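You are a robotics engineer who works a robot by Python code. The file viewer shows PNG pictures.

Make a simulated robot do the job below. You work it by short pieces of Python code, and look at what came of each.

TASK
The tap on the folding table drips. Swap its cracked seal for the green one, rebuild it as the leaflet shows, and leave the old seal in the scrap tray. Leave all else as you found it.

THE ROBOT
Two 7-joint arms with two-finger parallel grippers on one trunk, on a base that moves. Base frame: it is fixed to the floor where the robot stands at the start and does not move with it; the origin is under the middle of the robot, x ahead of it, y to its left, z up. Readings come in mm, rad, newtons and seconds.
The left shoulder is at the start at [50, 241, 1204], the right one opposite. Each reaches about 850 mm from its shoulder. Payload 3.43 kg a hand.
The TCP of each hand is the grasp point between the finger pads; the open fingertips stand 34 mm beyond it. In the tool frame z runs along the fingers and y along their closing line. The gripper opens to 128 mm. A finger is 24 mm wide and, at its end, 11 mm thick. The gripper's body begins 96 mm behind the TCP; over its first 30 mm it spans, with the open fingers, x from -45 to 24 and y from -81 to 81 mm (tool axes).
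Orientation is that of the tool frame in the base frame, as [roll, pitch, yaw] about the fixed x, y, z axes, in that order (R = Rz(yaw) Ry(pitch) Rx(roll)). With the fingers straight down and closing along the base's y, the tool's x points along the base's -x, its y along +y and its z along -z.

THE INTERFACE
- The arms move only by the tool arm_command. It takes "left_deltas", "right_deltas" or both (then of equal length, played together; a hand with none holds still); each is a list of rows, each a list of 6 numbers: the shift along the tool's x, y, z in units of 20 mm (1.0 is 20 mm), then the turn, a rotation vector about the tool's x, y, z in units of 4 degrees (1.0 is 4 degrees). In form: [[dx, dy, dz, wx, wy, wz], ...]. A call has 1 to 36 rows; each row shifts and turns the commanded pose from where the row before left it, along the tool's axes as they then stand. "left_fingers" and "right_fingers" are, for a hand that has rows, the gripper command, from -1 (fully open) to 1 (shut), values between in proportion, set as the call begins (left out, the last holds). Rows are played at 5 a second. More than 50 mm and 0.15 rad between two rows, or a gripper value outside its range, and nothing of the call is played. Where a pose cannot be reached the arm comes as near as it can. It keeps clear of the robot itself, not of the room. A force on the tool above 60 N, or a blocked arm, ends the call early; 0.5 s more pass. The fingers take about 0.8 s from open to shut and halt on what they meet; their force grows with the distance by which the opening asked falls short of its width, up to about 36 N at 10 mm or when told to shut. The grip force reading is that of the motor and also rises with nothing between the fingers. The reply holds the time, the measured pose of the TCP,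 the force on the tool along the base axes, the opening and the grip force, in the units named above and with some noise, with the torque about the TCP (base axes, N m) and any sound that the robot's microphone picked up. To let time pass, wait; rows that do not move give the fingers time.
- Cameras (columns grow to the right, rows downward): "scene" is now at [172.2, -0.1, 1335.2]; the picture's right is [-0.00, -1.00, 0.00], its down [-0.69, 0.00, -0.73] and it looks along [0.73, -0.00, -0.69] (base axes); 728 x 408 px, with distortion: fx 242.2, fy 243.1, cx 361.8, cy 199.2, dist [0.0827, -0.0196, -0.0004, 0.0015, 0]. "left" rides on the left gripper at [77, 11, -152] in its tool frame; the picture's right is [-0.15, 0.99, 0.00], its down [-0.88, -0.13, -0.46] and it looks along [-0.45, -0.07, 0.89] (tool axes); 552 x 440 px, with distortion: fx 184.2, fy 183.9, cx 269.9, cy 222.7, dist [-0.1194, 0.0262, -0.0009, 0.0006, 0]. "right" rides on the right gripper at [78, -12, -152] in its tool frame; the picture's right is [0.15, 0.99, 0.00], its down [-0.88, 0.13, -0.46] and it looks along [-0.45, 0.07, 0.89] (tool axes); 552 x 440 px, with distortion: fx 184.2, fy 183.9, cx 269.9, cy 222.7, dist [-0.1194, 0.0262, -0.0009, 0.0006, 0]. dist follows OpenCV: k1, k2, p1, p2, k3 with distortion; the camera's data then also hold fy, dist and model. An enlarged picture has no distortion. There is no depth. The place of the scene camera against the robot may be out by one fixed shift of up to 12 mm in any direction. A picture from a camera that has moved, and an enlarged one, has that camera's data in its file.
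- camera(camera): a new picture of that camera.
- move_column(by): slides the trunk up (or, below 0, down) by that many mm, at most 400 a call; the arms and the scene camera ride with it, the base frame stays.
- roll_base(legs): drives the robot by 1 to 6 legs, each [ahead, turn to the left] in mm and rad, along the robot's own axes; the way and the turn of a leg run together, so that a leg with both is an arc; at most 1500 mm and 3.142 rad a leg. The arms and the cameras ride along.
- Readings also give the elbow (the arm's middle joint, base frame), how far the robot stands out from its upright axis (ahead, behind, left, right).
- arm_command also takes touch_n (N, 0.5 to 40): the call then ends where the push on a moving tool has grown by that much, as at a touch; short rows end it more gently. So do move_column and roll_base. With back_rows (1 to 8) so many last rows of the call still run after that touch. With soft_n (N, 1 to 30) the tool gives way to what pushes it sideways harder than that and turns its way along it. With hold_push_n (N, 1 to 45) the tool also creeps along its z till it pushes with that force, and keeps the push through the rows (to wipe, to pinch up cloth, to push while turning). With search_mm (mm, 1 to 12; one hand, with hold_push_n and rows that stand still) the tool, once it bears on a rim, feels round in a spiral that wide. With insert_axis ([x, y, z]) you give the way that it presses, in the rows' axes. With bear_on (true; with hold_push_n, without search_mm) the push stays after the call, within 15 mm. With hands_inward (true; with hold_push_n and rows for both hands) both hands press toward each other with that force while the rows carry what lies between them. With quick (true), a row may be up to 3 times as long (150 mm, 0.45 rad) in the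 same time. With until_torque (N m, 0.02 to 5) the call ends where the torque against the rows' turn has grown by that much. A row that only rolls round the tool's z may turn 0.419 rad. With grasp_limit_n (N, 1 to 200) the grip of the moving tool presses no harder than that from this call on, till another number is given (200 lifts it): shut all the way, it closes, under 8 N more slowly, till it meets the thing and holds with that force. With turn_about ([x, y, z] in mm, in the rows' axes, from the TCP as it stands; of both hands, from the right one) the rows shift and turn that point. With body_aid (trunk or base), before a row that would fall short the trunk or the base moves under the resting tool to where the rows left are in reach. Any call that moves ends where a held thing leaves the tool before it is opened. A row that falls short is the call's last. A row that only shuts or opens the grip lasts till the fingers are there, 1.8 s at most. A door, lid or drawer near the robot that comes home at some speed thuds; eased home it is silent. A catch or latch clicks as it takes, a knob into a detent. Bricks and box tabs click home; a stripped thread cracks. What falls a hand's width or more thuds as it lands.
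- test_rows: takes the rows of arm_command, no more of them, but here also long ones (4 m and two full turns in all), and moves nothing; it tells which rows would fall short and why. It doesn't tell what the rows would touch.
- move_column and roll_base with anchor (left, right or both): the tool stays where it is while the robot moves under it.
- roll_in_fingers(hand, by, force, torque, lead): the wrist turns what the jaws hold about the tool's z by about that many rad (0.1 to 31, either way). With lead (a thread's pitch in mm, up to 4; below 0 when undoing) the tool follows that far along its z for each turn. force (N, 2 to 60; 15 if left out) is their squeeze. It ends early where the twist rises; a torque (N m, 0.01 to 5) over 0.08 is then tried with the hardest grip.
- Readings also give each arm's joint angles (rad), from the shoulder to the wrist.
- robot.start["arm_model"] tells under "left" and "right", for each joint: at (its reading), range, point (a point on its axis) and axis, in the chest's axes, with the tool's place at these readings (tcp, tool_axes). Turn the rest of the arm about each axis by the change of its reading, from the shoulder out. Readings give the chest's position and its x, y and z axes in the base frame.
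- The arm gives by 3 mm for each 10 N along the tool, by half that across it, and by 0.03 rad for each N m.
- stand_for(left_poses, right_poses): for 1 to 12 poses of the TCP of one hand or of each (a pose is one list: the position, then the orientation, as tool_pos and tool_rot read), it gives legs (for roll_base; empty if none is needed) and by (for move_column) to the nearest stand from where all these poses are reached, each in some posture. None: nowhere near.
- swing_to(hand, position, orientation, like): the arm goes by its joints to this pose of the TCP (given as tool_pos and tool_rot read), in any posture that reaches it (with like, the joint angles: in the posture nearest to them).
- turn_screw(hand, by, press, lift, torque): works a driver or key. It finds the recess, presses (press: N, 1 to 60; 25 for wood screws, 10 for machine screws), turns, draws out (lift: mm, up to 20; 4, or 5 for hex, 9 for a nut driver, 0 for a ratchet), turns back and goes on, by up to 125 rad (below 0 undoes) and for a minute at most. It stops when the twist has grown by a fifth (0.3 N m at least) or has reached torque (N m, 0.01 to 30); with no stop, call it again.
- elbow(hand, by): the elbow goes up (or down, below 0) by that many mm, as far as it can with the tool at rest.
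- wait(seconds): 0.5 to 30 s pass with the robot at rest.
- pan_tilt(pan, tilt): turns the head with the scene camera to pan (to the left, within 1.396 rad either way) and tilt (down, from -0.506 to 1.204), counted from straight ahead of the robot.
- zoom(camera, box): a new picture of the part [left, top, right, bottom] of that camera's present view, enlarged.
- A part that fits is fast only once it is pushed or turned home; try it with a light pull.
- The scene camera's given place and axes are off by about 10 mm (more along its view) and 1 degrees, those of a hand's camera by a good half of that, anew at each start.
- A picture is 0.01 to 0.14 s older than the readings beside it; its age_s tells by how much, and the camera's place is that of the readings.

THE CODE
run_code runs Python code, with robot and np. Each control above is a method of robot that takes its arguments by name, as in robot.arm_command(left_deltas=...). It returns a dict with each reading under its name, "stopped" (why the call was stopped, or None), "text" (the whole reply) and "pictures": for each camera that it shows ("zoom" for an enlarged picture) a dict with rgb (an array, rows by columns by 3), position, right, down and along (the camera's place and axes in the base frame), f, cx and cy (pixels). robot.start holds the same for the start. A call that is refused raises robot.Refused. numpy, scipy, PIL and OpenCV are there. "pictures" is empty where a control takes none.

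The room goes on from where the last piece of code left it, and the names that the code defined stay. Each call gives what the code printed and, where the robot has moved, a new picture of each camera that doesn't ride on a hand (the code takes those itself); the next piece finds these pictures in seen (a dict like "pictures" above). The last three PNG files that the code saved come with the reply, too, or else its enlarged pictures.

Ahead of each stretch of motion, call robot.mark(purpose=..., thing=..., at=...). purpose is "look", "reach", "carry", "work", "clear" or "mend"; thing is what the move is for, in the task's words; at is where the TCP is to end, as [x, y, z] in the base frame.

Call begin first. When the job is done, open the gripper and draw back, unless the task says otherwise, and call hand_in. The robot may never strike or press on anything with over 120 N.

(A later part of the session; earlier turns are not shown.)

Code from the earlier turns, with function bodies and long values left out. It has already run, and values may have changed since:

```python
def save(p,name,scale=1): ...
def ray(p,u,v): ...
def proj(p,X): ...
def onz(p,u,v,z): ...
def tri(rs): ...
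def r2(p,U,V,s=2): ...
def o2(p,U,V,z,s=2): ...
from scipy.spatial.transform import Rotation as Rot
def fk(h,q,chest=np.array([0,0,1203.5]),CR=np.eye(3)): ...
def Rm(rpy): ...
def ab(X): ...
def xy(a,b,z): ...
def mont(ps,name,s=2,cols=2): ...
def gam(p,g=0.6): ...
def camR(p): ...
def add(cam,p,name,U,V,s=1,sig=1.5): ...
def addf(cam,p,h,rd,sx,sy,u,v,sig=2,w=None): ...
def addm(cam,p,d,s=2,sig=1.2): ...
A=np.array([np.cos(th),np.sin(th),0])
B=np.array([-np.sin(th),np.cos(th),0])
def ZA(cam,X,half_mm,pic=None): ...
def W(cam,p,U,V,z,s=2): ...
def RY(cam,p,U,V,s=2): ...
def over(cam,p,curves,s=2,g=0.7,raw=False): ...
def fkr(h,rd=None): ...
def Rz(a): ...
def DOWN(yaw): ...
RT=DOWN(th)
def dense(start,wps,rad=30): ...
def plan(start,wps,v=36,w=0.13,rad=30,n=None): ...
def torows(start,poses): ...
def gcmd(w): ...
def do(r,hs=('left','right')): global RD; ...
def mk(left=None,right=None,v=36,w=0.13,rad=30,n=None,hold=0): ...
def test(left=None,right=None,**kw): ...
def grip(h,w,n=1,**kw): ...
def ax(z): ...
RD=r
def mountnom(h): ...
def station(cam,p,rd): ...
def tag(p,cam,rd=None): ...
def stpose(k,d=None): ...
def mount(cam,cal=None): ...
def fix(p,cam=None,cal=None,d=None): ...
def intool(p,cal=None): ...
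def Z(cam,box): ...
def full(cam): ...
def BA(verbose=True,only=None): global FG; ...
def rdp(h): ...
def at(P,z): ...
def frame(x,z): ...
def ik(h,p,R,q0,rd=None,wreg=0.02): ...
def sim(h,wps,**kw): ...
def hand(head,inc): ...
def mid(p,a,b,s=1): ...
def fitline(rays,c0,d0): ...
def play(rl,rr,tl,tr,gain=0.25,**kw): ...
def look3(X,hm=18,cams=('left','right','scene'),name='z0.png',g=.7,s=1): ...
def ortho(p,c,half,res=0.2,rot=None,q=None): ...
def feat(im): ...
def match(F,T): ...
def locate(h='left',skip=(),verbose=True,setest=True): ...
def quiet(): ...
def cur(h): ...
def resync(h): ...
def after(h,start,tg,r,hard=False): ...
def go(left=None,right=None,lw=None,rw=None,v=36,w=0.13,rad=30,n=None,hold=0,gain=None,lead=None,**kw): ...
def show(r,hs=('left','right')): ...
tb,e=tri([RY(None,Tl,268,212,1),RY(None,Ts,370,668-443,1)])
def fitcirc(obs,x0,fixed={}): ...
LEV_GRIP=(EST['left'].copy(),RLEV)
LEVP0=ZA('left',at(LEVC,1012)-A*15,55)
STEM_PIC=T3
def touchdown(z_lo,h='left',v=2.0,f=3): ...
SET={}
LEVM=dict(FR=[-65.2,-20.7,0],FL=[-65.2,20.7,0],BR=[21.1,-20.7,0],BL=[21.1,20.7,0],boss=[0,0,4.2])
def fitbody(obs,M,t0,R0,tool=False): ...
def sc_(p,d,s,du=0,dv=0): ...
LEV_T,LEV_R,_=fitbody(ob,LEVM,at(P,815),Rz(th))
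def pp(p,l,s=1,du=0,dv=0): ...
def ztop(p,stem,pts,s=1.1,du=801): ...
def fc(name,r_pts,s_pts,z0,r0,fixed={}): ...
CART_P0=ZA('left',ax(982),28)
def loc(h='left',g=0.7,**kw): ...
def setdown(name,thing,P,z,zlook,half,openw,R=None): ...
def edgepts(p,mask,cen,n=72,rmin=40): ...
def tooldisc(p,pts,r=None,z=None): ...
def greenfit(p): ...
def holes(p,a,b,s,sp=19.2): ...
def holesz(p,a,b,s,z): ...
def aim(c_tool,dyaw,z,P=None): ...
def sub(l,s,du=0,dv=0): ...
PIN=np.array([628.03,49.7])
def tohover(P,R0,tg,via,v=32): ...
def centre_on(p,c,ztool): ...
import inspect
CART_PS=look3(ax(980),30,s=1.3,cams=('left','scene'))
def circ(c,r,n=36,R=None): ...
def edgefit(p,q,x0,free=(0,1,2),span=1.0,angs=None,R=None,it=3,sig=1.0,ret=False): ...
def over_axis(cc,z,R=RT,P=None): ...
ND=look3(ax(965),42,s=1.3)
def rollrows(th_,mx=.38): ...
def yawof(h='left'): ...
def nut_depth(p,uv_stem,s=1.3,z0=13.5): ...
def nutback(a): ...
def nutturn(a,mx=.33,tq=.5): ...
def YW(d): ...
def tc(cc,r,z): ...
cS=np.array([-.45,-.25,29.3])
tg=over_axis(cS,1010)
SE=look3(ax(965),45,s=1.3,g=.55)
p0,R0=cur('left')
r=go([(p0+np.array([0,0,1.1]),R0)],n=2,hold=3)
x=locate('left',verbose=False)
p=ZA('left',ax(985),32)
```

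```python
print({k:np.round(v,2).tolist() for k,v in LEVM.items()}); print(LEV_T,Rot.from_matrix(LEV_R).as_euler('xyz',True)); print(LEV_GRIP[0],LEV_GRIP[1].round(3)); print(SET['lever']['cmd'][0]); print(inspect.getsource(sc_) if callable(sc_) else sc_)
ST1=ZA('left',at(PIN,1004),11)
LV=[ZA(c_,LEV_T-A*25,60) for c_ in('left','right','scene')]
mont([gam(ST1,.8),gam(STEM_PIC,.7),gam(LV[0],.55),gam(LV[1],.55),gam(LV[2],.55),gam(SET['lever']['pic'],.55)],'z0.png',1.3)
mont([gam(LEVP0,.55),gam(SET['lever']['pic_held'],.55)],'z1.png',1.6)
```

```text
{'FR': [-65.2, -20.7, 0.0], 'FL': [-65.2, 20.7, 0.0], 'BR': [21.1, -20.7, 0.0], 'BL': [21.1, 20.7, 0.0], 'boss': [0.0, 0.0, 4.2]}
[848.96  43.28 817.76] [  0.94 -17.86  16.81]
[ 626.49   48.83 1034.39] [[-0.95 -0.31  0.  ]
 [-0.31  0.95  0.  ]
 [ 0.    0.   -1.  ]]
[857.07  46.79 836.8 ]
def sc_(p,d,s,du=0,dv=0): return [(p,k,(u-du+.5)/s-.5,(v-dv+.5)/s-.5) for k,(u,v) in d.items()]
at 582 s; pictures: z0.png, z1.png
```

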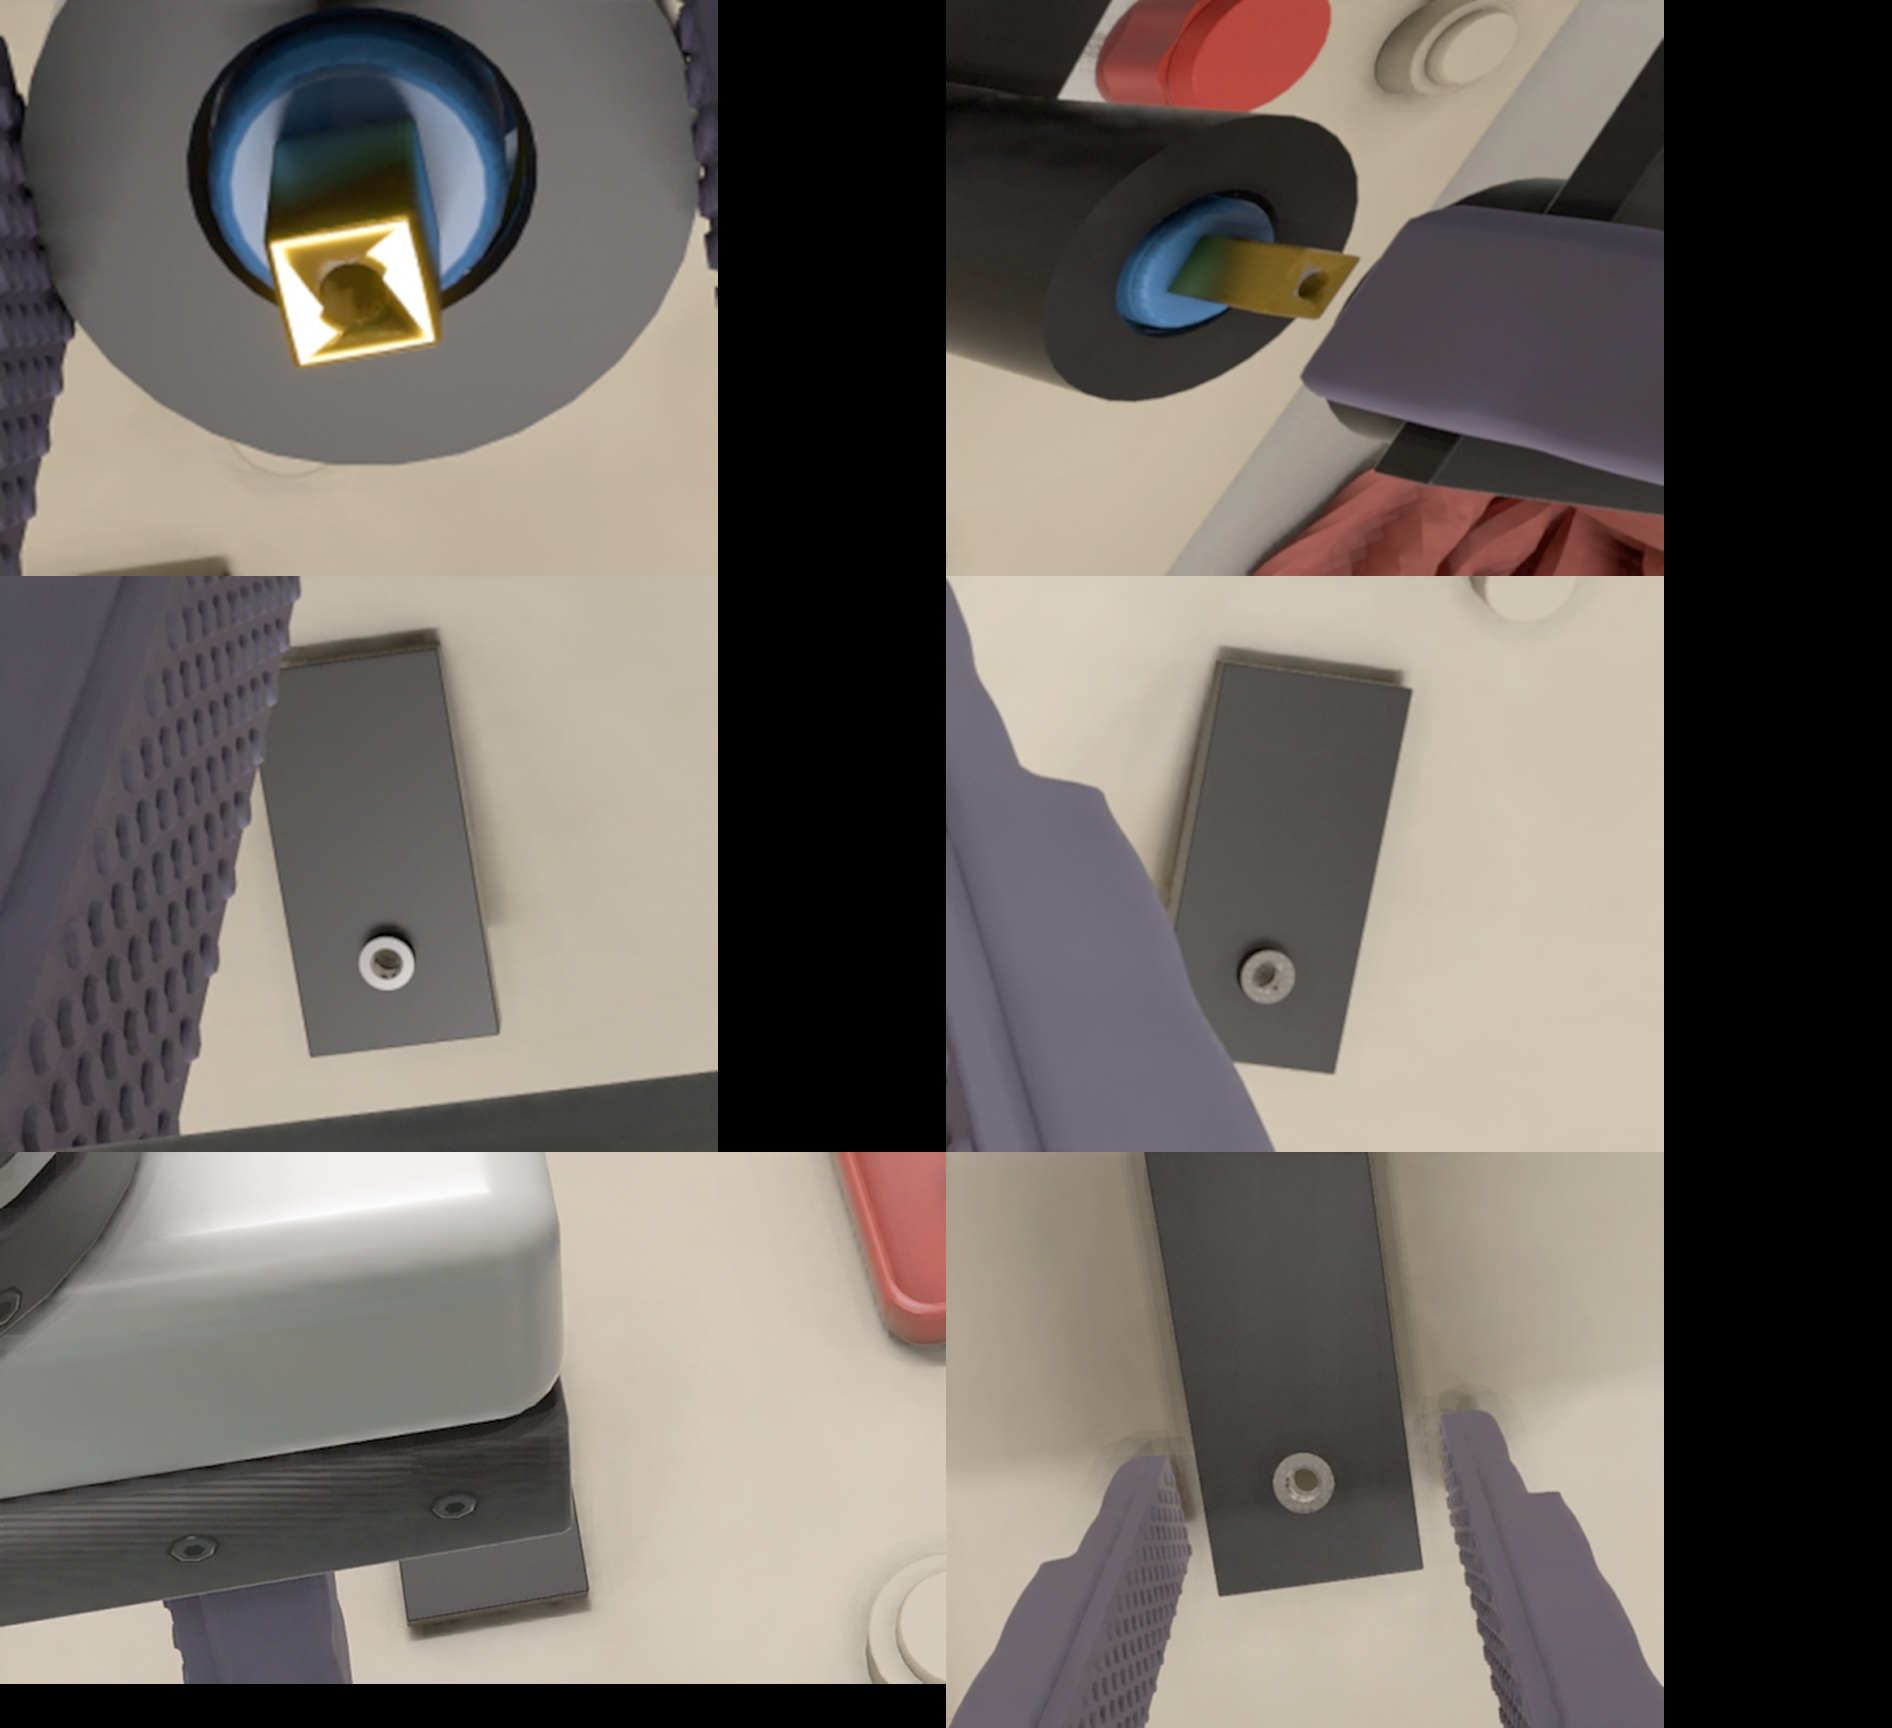

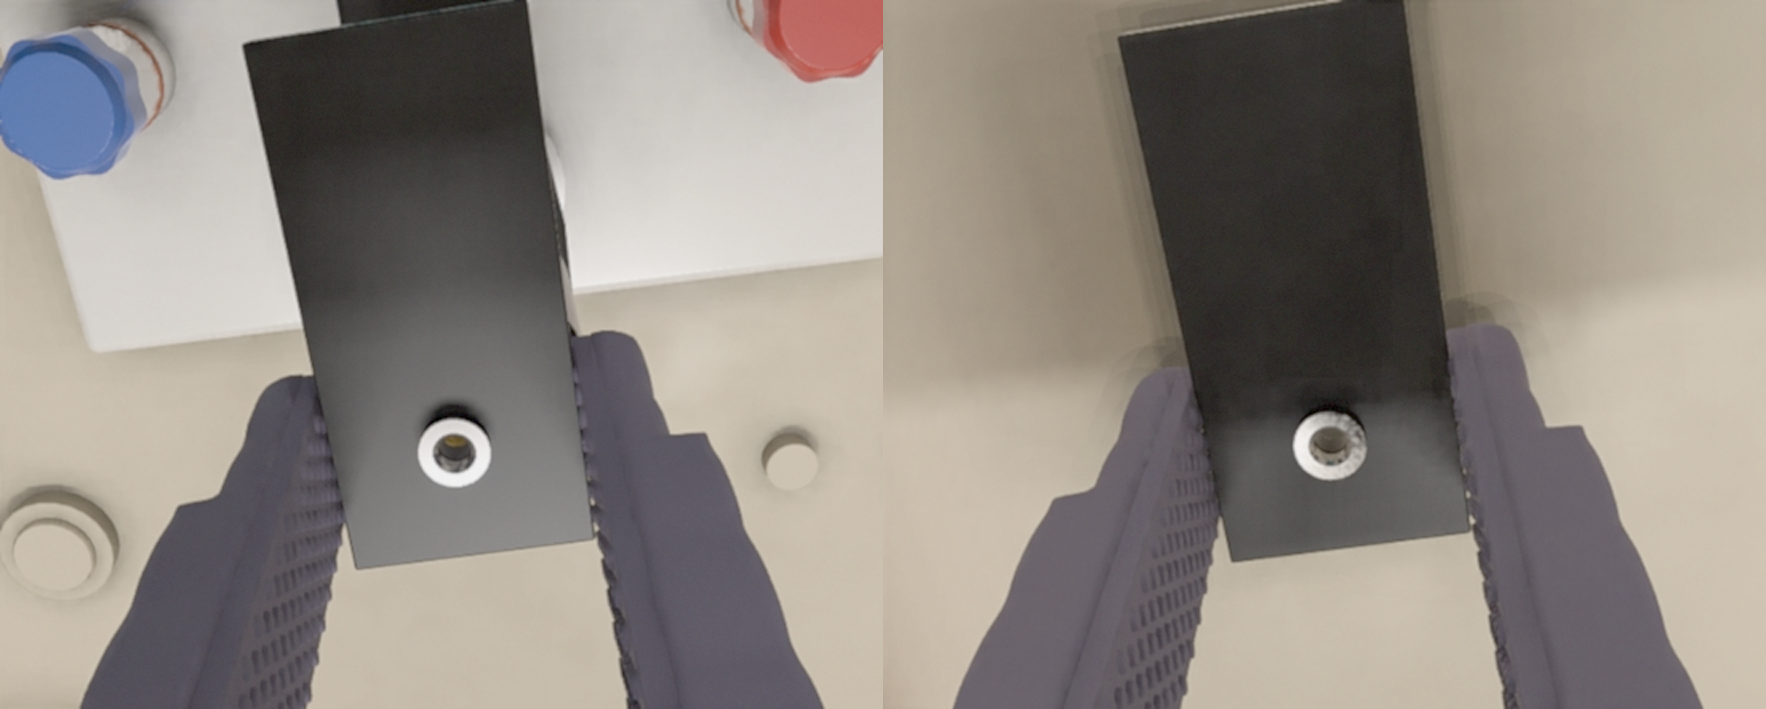

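```python
cs=np.array([W(None,ST1,u,v,1004.5,1.3) for u,v in[(270,241),(411,215),(439,342),(298,367)]])
STEM=cs.mean(0); e1=(cs[1]-cs[0]+cs[2]-cs[3])/2; e2=(cs[3]-cs[0]+cs[2]-cs[1])/2
print('stem',STEM,np.linalg.norm(e1),np.linalg.norm(e2),np.degrees(np.arctan2(e1[1],e1[0]))-90,np.degrees(np.arctan2(e2[1],e2[0])))
obs=sc_(LV[0],{'FL':(438,648),'BL':(499,1034),'BR':(311,1056),'boss':(387,963)},1.3,0,576)+sc_(LV[1],{'FR':(1222,661),'FL':(1412,689),'BL':(1335,1073),'boss':(1267,976)},1.3,946,576)
LM_={k:np.array(v) for k,v in LEVM.items()}
t1,R1_,f=fitbody(obs,LM_,LEV_T,LEV_R); print(t1,Rot.from_matrix(R1_).as_euler('xyz',True),np.round(f,1))
t1,R1_,f=fitbody(obs[:4],LM_,LEV_T,LEV_R); print(t1,Rot.from_matrix(R1_).as_euler('xyz',True),np.round(f,1))
# in-hand pose of the lever when it was first gripped
Rin=np.array([[-1,0,0],[0,1,0],[0,0,-1.]])
o2=sc_(LEVP0,{'FR':(243,45),'BL':(594,539),'BR':(356,569),'boss':(454,452)},1.6)
t2,R2_,f=fitbody(o2,LM_,np.array([0,0,22.]),Rin,tool=True); print(t2,Rot.from_matrix(Rin.T@R2_).as_euler('xyz',True),np.round(f,2))
o2=sc_(SET['lever']['pic_held'],{'FR':(1119,38),'BL':(1469,531),'BR':(1232,562),'boss':(1330,445)},1.6,883)
t2,R2_,f=fitbody(o2,LM_,np.array([0,0,22.]),Rin,tool=True); print(t2,Rot.from_matrix(Rin.T@R2_).as_euler('xyz',True),np.round(f,2))
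quiet()
```

```text
stem [ 628.22   49.31 1004.5 ] 9.347053253563459 9.349546181635711 19.338755225279243 18.53426933761593
[850.06  44.23 818.07] [  1.55 -18.36  16.61] [ 0.1  0.9  0.2  0.7  0.4  0.4  0.1  0.1  0.2 -0.1 -0.2 -0.5 -0.2 -0.5 -0.1 -1.1]
[846.79  43.87 821.24] [  0.31 -16.97  16.49] [-0.   0.1  0.2  0.1 -0.1  0.1 -0.1 -0.2]
[ 1.22 -0.09 21.62] [ 0.66 -2.38 -0.26] [-0.02  0.02 -0.    0.03 -0.04 -0.01  0.06 -0.04]
[ 1.09 -0.12 21.94] [ 0.02 -2.1  -0.35] [-0.02  0.06  0.06  0.04 -0.11 -0.03  0.07 -0.06]
at 582 s; pictures: q.png
```

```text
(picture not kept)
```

```python
t_,R_=stpose(ST1['st'])
Hc=t_+R_@np.array([100,10,-160.])
HS=ZA('scene',Hc,75); HR=ZA('right',Hc,75)
def tb(x0,x1,y0,y1,z0,z1):
    P=[]
    for a_ in np.linspace(0,1,12):
        for y in(y0,y1):
            for z in(z0,z1): P.append([x0+a_*(x1-x0),y,z])
        for x in(x0,x1):
            for z in(z0,z1): P.append([x,y0+a_*(y1-y0),z])
            for y in(y0,y1): P.append([x,y,z0+a_*(z1-z0)])
    return t_+np.array(P)@R_.T
bx=tb(55,120,-15,42,-190,-138)
mont([over('scene',HS,[bx],1.5,.55),over('right',HR,[bx],1.5,.55)],'z0.png',1)
```

```text
Traceback (most recent call last):
  File "code143", line 3, in <module>
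    HS=ZA('scene',Hc,75); HR=ZA('right',Hc,75)
                             ~~^^^^^^^^^^^^^^^
  File "code17", line 12, in ZA
    return Z(cam,np.round(box))
  File "code21", line 38, in Z
    def Z(cam,box): return tag(robot.zoom(camera=cam,box=[int(b) for b in box])['pictures']['zoom'],cam)
                               ~~~~~~~~~~^^^^^^^^^^^^^^^^^^^^^^^^^^^^^^^^^^^^^^
Refused: -3904301913 is not a number from 0 to 552
at 582 s; pictures: 1311_zoom.png
```

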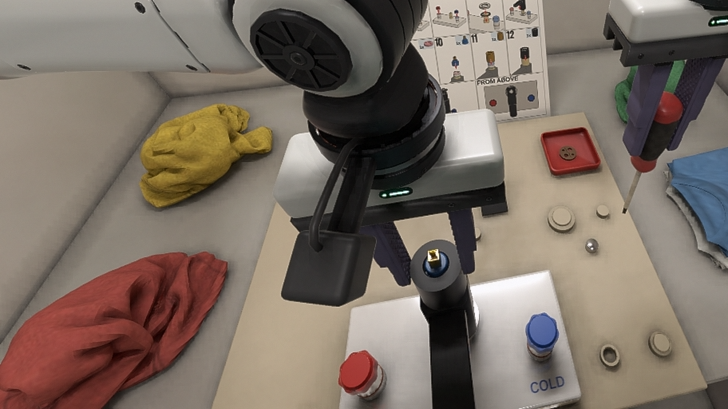

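```python
cR=np.array([-0.15,0.99,0]);cD=np.array([-0.88,-0.13,-0.46]);cA=np.array([-0.45,-0.07,0.89]);c0_=np.array([77,11,-152.])
def hbox(r0,r1,d0,d1,a0,a1):
    P=[]
    for s_ in np.linspace(0,1,8):
        for d in(d0,d1):
            for a_ in(a0,a1): P.append([r0+s_*(r1-r0),d,a_])
        for r_ in(r0,r1):
            for a_ in(a0,a1): P.append([r_,d0+s_*(d1-d0),a_])
            for d in(d0,d1): P.append([r_,d,a0+s_*(a1-a0)])
    return c0_+np.array(P)@np.array([cR,cD,cA])
HB=hbox(-14,32,-23,23,-27,3)
HS=ZA('scene',t_+R_@c0_,45)
mont([over('scene',HS,[t_+HB@R_.T],2,.55)],'z0.png',1,1)
print(HB.min(0),HB.max(0))
```

```text
[  50.61   -6.06 -186.61] [ 111.49   47.56 -138.75]
at 582 s; pictures: z0.png
```

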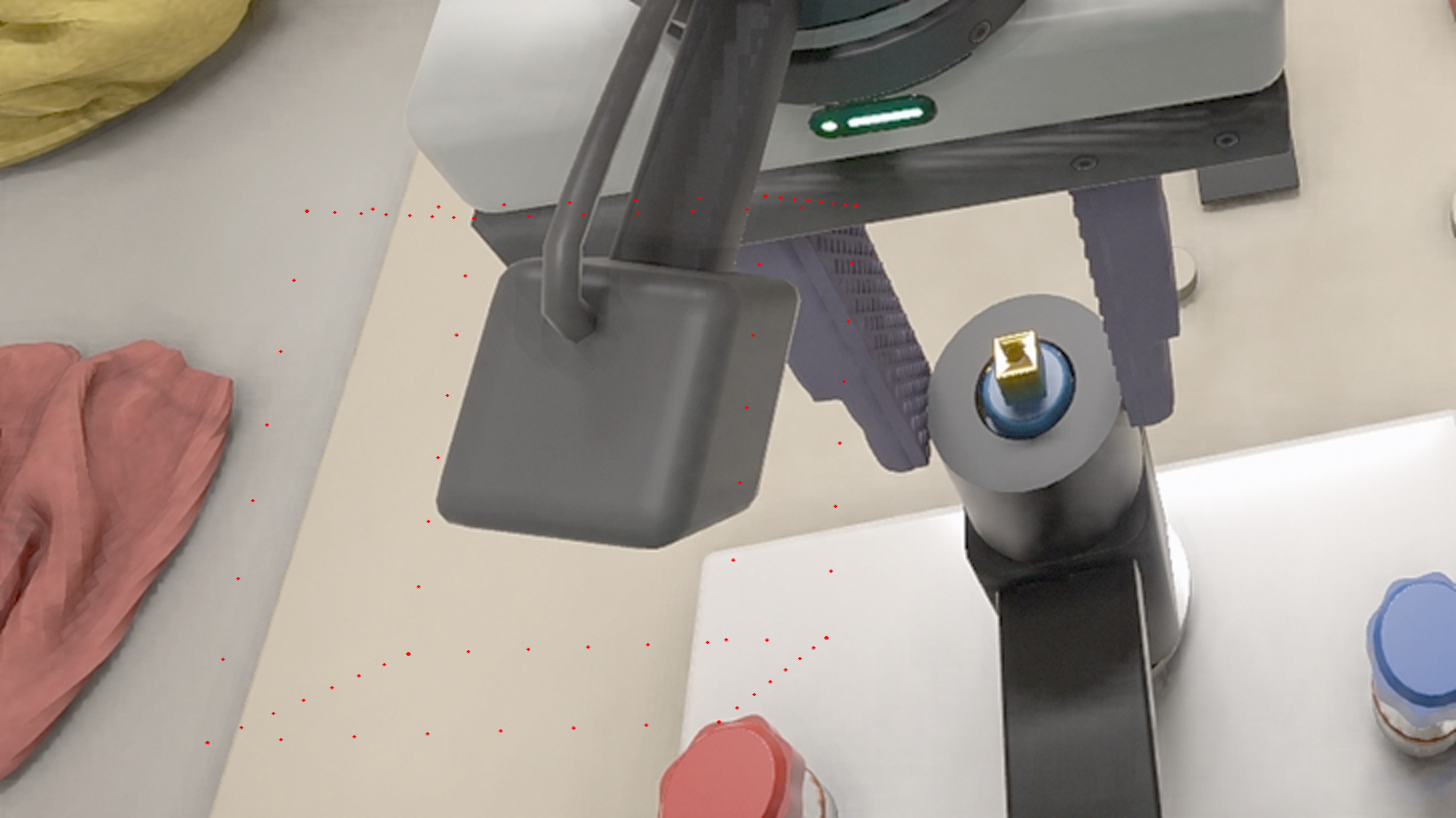

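```python
RLv=Rot.from_euler('xyz',[0.3,-17.6,16.6],True).as_matrix(); tL=np.array([849.3,43.7,817.9])
RG_=RLv@Rin; gp=tL+22.4*RLv[:,2]
p0,R0=cur('left')
Rh=Rot.from_euler('xyz',[0,-6,16.6],True).as_matrix()@Rin
wps=[(at(p0,1054)+A*10,RT,20),(at(gp,1010)-A*70+B*15,Rh,60),(gp+RLv[:,2]*55+A*6,RG_,25),(gp,RG_)]
test(wps,None)
robot.mark(purpose="clear",thing="black sleeve",at=at(p0,1054).tolist())
robot.mark(purpose="reach",thing="lever",at=gp.tolist())
r=go(wps,lw=57,lead={'left':1},v=30)
LA=ZA('left',tL-A*20,52)
mont([gam(LA,.55)],'z0.png',2,1)
```

```text
every row is in reach
rows 16
t 586.1  chest z 1207.8
 left: pos [843.   42.5 838.6] z_ax [0.288, 0.09, -0.953] yaw 16.65 F [-0.1, -0.1, 0.3] T [-0.04, -0.04, 0.03] w 57.3 gf 0.1 elbow_ab [ 685.   77. 1146.] q [1.37, 0.25, -1.76, 1.45, 1.09, -1.29, 1.51]
   left reading-target [ 0.16  0.85 -0.65] rot err mrad [-1.55 -0.28  0.37]
at 586 s; pictures: scene, z0.png
```

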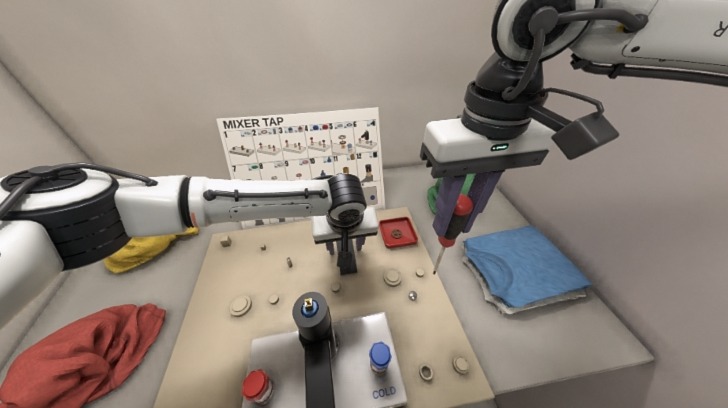

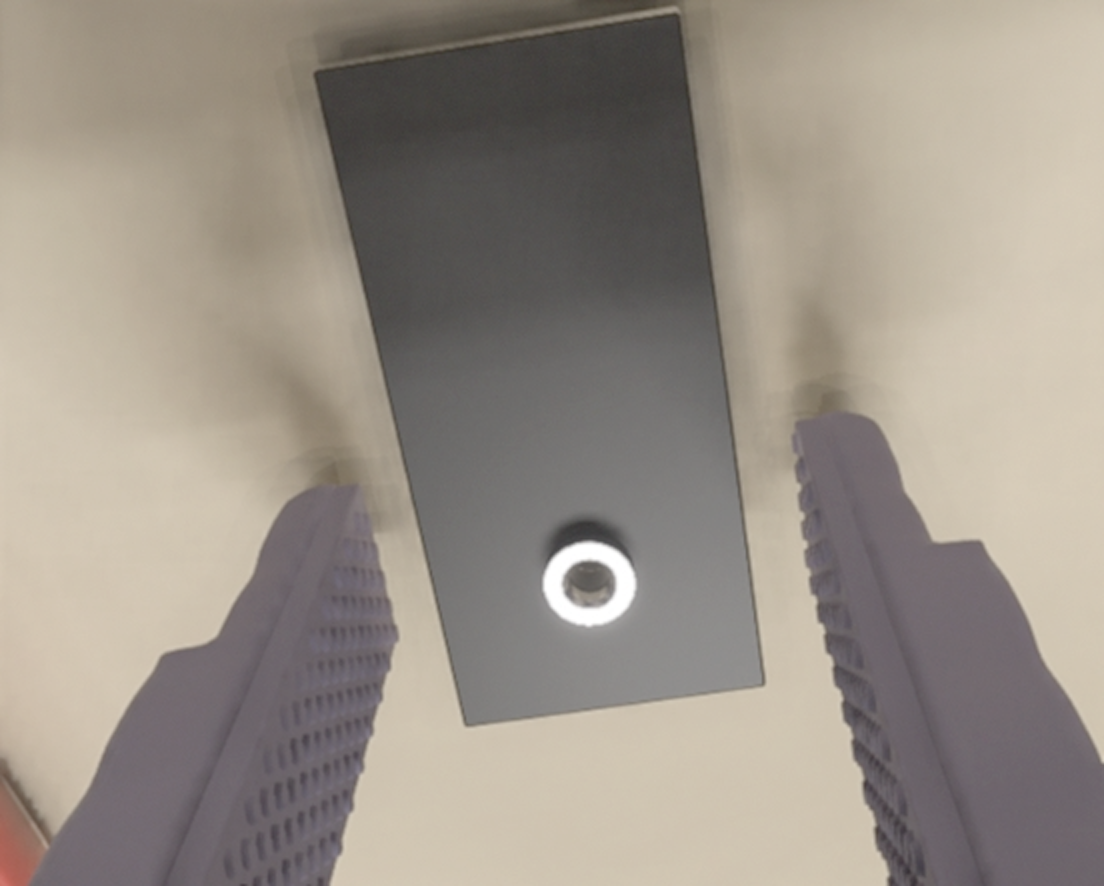

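```python
o2=sc_(LA,{'FR':(314,73),'FL':(679,13),'BL':(765,685),'BR':(465,726),'boss':(589,583)},2)
t2,R2_,f=fitbody(o2,LM_,np.array([0,0,22.]),Rin,tool=True); print(t2,Rot.from_matrix(Rin.T@R2_).as_euler('xyz',True),np.round(f,2))
quiet()
```

```text
[ 0.18  0.06 22.14] [-0.08  0.26  0.12] [-0.1  -0.04  0.05  0.1  -0.    0.05  0.04  0.05  0.01 -0.16]
at 586 s; pictures: q.png
```

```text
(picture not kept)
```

```python
grip('left',0,n=2)
assert 39<RD['left_gripper_width']<43
RLt=YW(18.4); cL=np.array([.2,0,22.1])
tg=over_axis(cL,1058,RLt,STEM[:2])
robot.mark(purpose="carry",thing="lever",at=[628.2,49.3,1034])
p0,R0=cur('left')
r=go([(p0+np.array([0,0,70.]),RG_,30),(at(STEM,1078)+A*110-B*30,RLt,60),(at(tg[0],1076),RLt,10),tg],v=30)
x=loc(g=.35)
LB=ZA('left',at(STEM,1036)-A*20,54); LBr=ZA('right',at(STEM,1015),34)
mont([gam(LB,.55),gam(LBr,.5)],'z0.png',1.8)
```

```text
t 587.3  chest z 1207.8
 left: pos [843.1  42.7 838.5] z_ax [0.289, 0.089, -0.953] yaw 16.65 F [0.3, 0.5, 0.1] T [-0.04, 0.01, 0.02] w 41.0 gf 35.6 elbow_ab [ 688.   80. 1142.] q [1.37, 0.25, -1.76, 1.45, 1.09, -1.29, 1.51]
rows 15
t 590.8  chest z 1206.0
 left: pos [ 629.1   49.3 1058.5] z_ax [-0.003, -0.002, -1.0] yaw 18.48 F [0.1, 0.7, 0.0] T [-0.01, -0.02, 0.01] w 41.0 gf 35.6 elbow_ab [ 681.  154. 1245.] q [1.71, 0.5, -1.39, 2.14, 1.81, -1.71, 1.89]
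   left reading-target [ 0.69 -0.08  0.5 ] rot err mrad [-1.51  2.66  1.45]
loc left [ 628.02   48.91 1058.89] true-CMD [-0.53 -0.45  0.79] z_ax [-0.0023, -0.0013, -1.0] yaw 18.5
at 591 s; pictures: scene, z0.png
```

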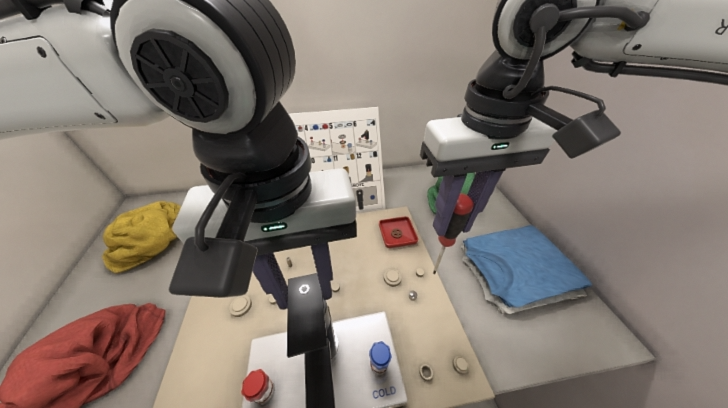

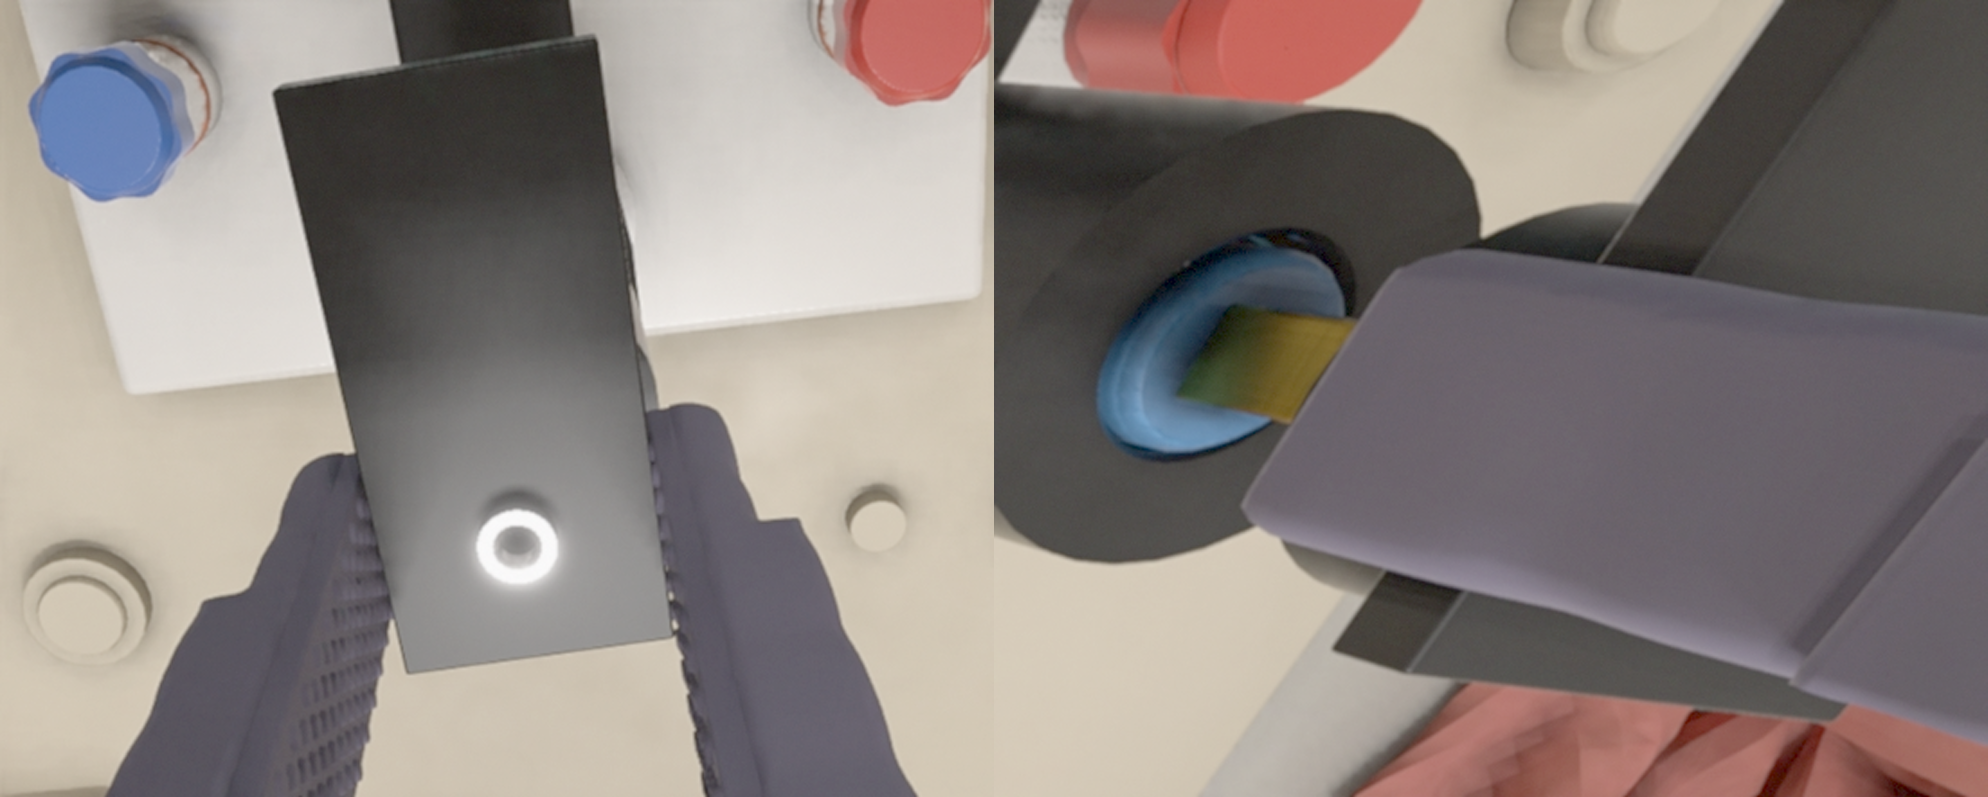

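```python
o2=sc_(LB,{'FR':(274,95),'FL':(596,40),'BL':(672,636),'BR':(408,674),'boss':(517,546)},1.8)
t2,R2_,f=fitbody(o2,LM_,np.array([0,0,22.]),Rin,tool=True); print(t2,Rot.from_matrix(Rin.T@R2_).as_euler('xyz',True),np.round(f,2))
hub=t2+R2_@np.array([0,0,-25.]); print('hub in tool',hub,'world',x[0]+x[1]@hub,'stem',STEM, 'CMD',cur('left')[0])
quiet()
```

```text
[-0.03 -0.1  22.9 ] [-0.76 -0.23  0.16] [-0.13 -0.09  0.03  0.22  0.13  0.04 -0.09  0.04  0.06 -0.22]
hub in tool [-0.13 -0.44 47.9 ] world [ 628.17   48.47 1010.99] stem [ 628.22   49.31 1004.5 ] CMD [ 628.36   49.2  1058.37]
at 591 s; pictures: q.png
```

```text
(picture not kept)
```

```python
P_=np.array([628.25,49.6])
r=go([(at(P_,1055),RLt,2),(at(P_,1029.5),RLt)],v=3.6,touch_n=6)
print([l for l in r['text'].split('\n') if 'heard' in l])
x=loc(g=.5)
LC=ZA('left',at(STEM,1012)-A*20,54); LCr=ZA('right',at(STEM,1000),34)
mont([gam(LC,.55),gam(LCr,.5)],'z0.png',1.8)
```

```text
rows 11
t 592.4 STOPPED: stopped in row 6 (left hand): the force on the tool changed by as much as was asked; the commanded pose now lies on the row's line, as far along as the tool got chest z 1206.0
 left: pos [ 628.1   49.1 1049.9] z_ax [-0.003, -0.002, -1.0] yaw 18.48 F [0.4, -0.4, 0.1] T [0.04, -0.04, 0.05] w 41.0 gf 35.8 elbow_ab [ 678.  156. 1241.] q [1.69, 0.5, -1.4, 2.14, 1.79, -1.7, 1.89]
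   left reading-target [-0.15 -0.5  20.4 ] rot err mrad [-1.51  2.66  1.45]
[]
loc left [ 628.45   48.87 1050.61] true-CMD [ 0.2  -0.73  0.71] z_ax [-0.0015, -0.0007, -1.0] yaw 18.46
at 592 s; pictures: scene, z0.png
```

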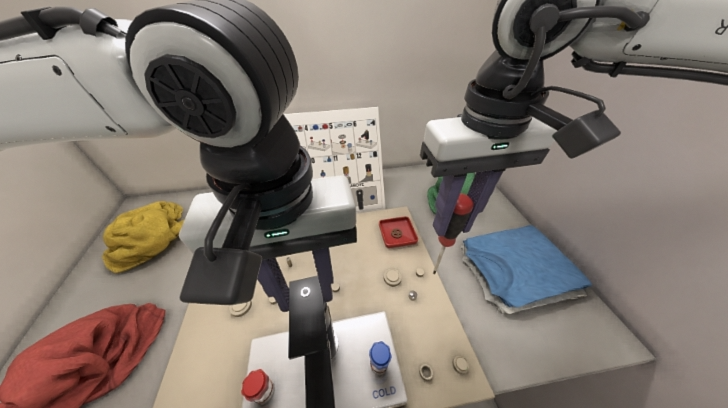

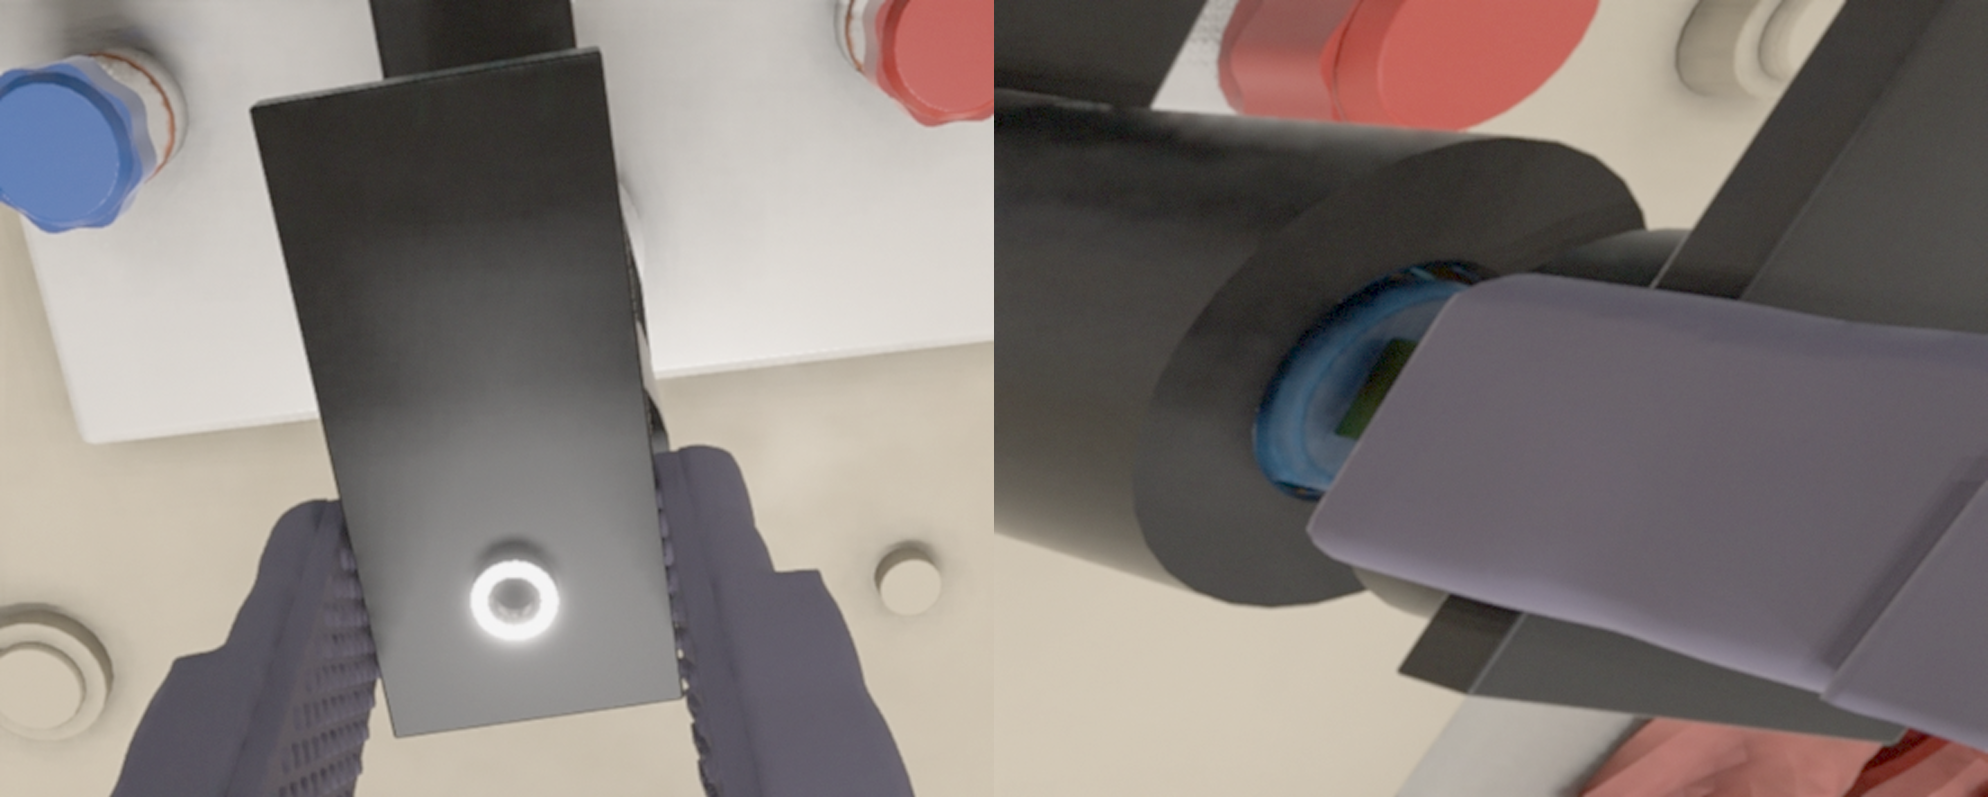

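```python
o2=sc_(LC,{'FR':(251,109),'FL':(599,53),'BL':(681,698),'BR':(396,738),'boss':(514,600)},1.8)
t2,R2_,f=fitbody(o2,LM_,np.array([0,0,22.]),Rin,tool=True); print(t2,Rot.from_matrix(Rin.T@R2_).as_euler('xyz',True),np.round(f,2))
hub=t2+R2_@np.array([0,0,-25.]); print('hub in tool',hub,'world',x[0]+x[1]@hub,'stem',STEM, 'CMD',cur('left')[0])
# earlier views of the stem, for its axis and yaw
def stemfit(p,l,s,du=0,dv=0,z=1004.5):
    cs=np.array([W(None,p,u-du,v-dv,z,s) for u,v in l]); e1=(cs[1]-cs[0]+cs[2]-cs[3])/2; e2=(cs[3]-cs[0]+cs[2]-cs[1])/2
    return cs.mean(0).round(2),round(np.linalg.norm(e1),2),round(np.linalg.norm(e2),2),round((np.degrees(np.arctan2(e1[1],e1[0])))%90,1),round(np.degrees(np.arctan2(e2[1],e2[0]))%90,1)
print(stemfit(SE[0],[(313,381),(383,371),(396,434),(327,446)],1.3))
print(stemfit(ND[0],[(316,393),(390,385),(403,452),(328,462)],1.3))
print(stemfit(CART_PS[0],[(303,368),(403,355),(420,445),(320,459)],1.3))
print(stemfit(CART_P0,[(286,933),(395,920),(413,1014),(305,1029)],1.3,0,576))
t0_,R0_=stpose(LEVP0['st']); print('orig lever',t0_+R0_@np.array([1.22,-.09,21.62]),np.degrees(np.arctan2(-R0_[1,0],-R0_[0,0])))
mont([gam(ST1,.8)],'z0.png',2.4,1)
```

```text
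[ 0.11 -0.14 22.57] [-0.31 -0.44  0.11] [-0.09  0.1   0.09  0.08  0.19  0.05 -0.16  0.03 -0.04 -0.26]
hub in tool [-0.09 -0.27 47.57] world [ 628.55   48.61 1003.04] stem [ 628.22   49.31 1004.5 ] CMD [ 628.35   49.24 1050.25]
(array([ 628.12,   49.35, 1004.5 ]), np.float64(9.5), np.float64(9.78), np.float64(18.0), np.float64(18.0))
(array([ 628.05,   50.24, 1004.5 ]), np.float64(9.46), np.float64(9.84), np.float64(15.8), np.float64(16.6))
(array([ 628.05,   50.12, 1004.5 ]), np.float64(9.56), np.float64(9.83), np.float64(16.6), np.float64(17.0))
(array([ 627.53,   48.8 , 1004.5 ]), np.float64(9.66), np.float64(9.66), np.float64(16.1), np.float64(17.0))
orig lever [ 625.39   48.37 1012.77] 18.016174012382525
at 592 s; pictures: z0.png
```

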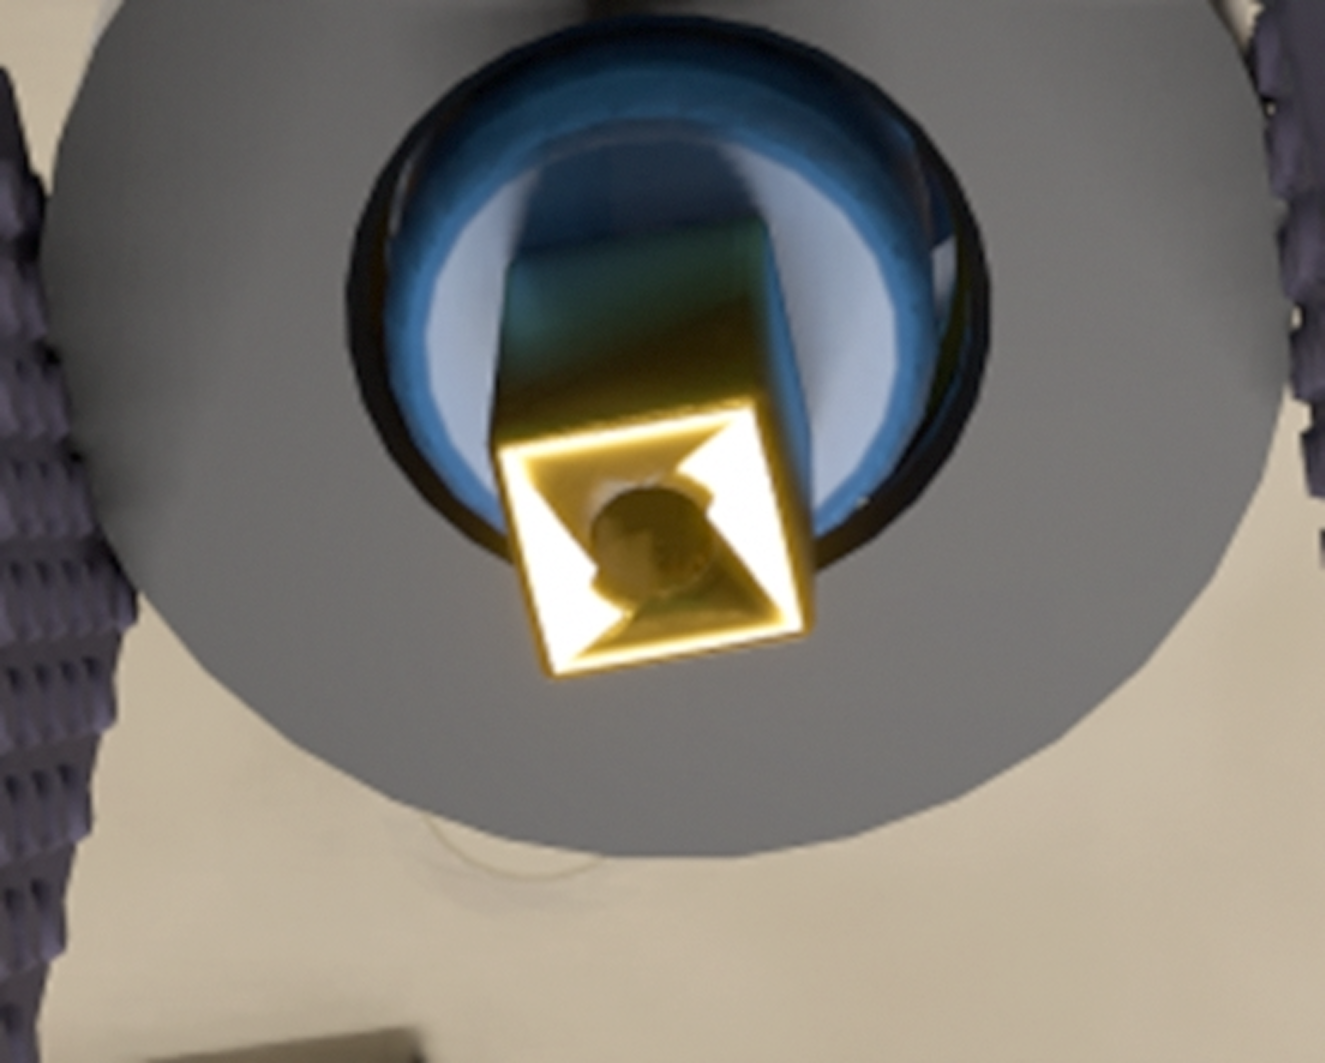

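```python
p0,R0=cur('left'); P_=p0[:2]+np.array([-.4,.75])
r=go([(at(P_,p0[2]+.6),RLt,.1),(at(P_,p0[2]-1),RLt,.1),(at(P_,1029.5),RLt)],v=2.0,touch_n=7)
print([l for l in r['text'].split('\n') if 'heard' in l])
x=loc(g=.5)
LC=ZA('left',at(STEM,1012)-A*20,54); LCr=ZA('right',at(STEM,1000),34)
mont([gam(LC,.55),gam(LCr,.5)],'z0.png',1.8)
```

```text
rows 14
t 593.9 STOPPED: stopped in row 5 (left hand): the force on the tool changed by as much as was asked; the commanded pose now lies on the row's line, as far along as the tool got chest z 1206.0
 left: pos [ 627.9   49.4 1049.9] z_ax [-0.003, 0.001, -1.0] yaw 18.48 F [-0.1, -1.5, 0.7] T [0.0, -0.01, -0.01] w 41.0 gf 35.4 elbow_ab [ 678.  156. 1241.] q [1.69, 0.5, -1.4, 2.14, 1.79, -1.7, 1.89]
   left reading-target [-0.05 -0.59 20.4 ] rot err mrad [0.56 3.35 1.45]
[]
loc left [ 628.31   49.21 1050.61] true-CMD [ 0.36 -0.78  0.71] z_ax [-0.0017, -0.0005, -1.0] yaw 18.45
at 594 s; pictures: scene, z0.png
```

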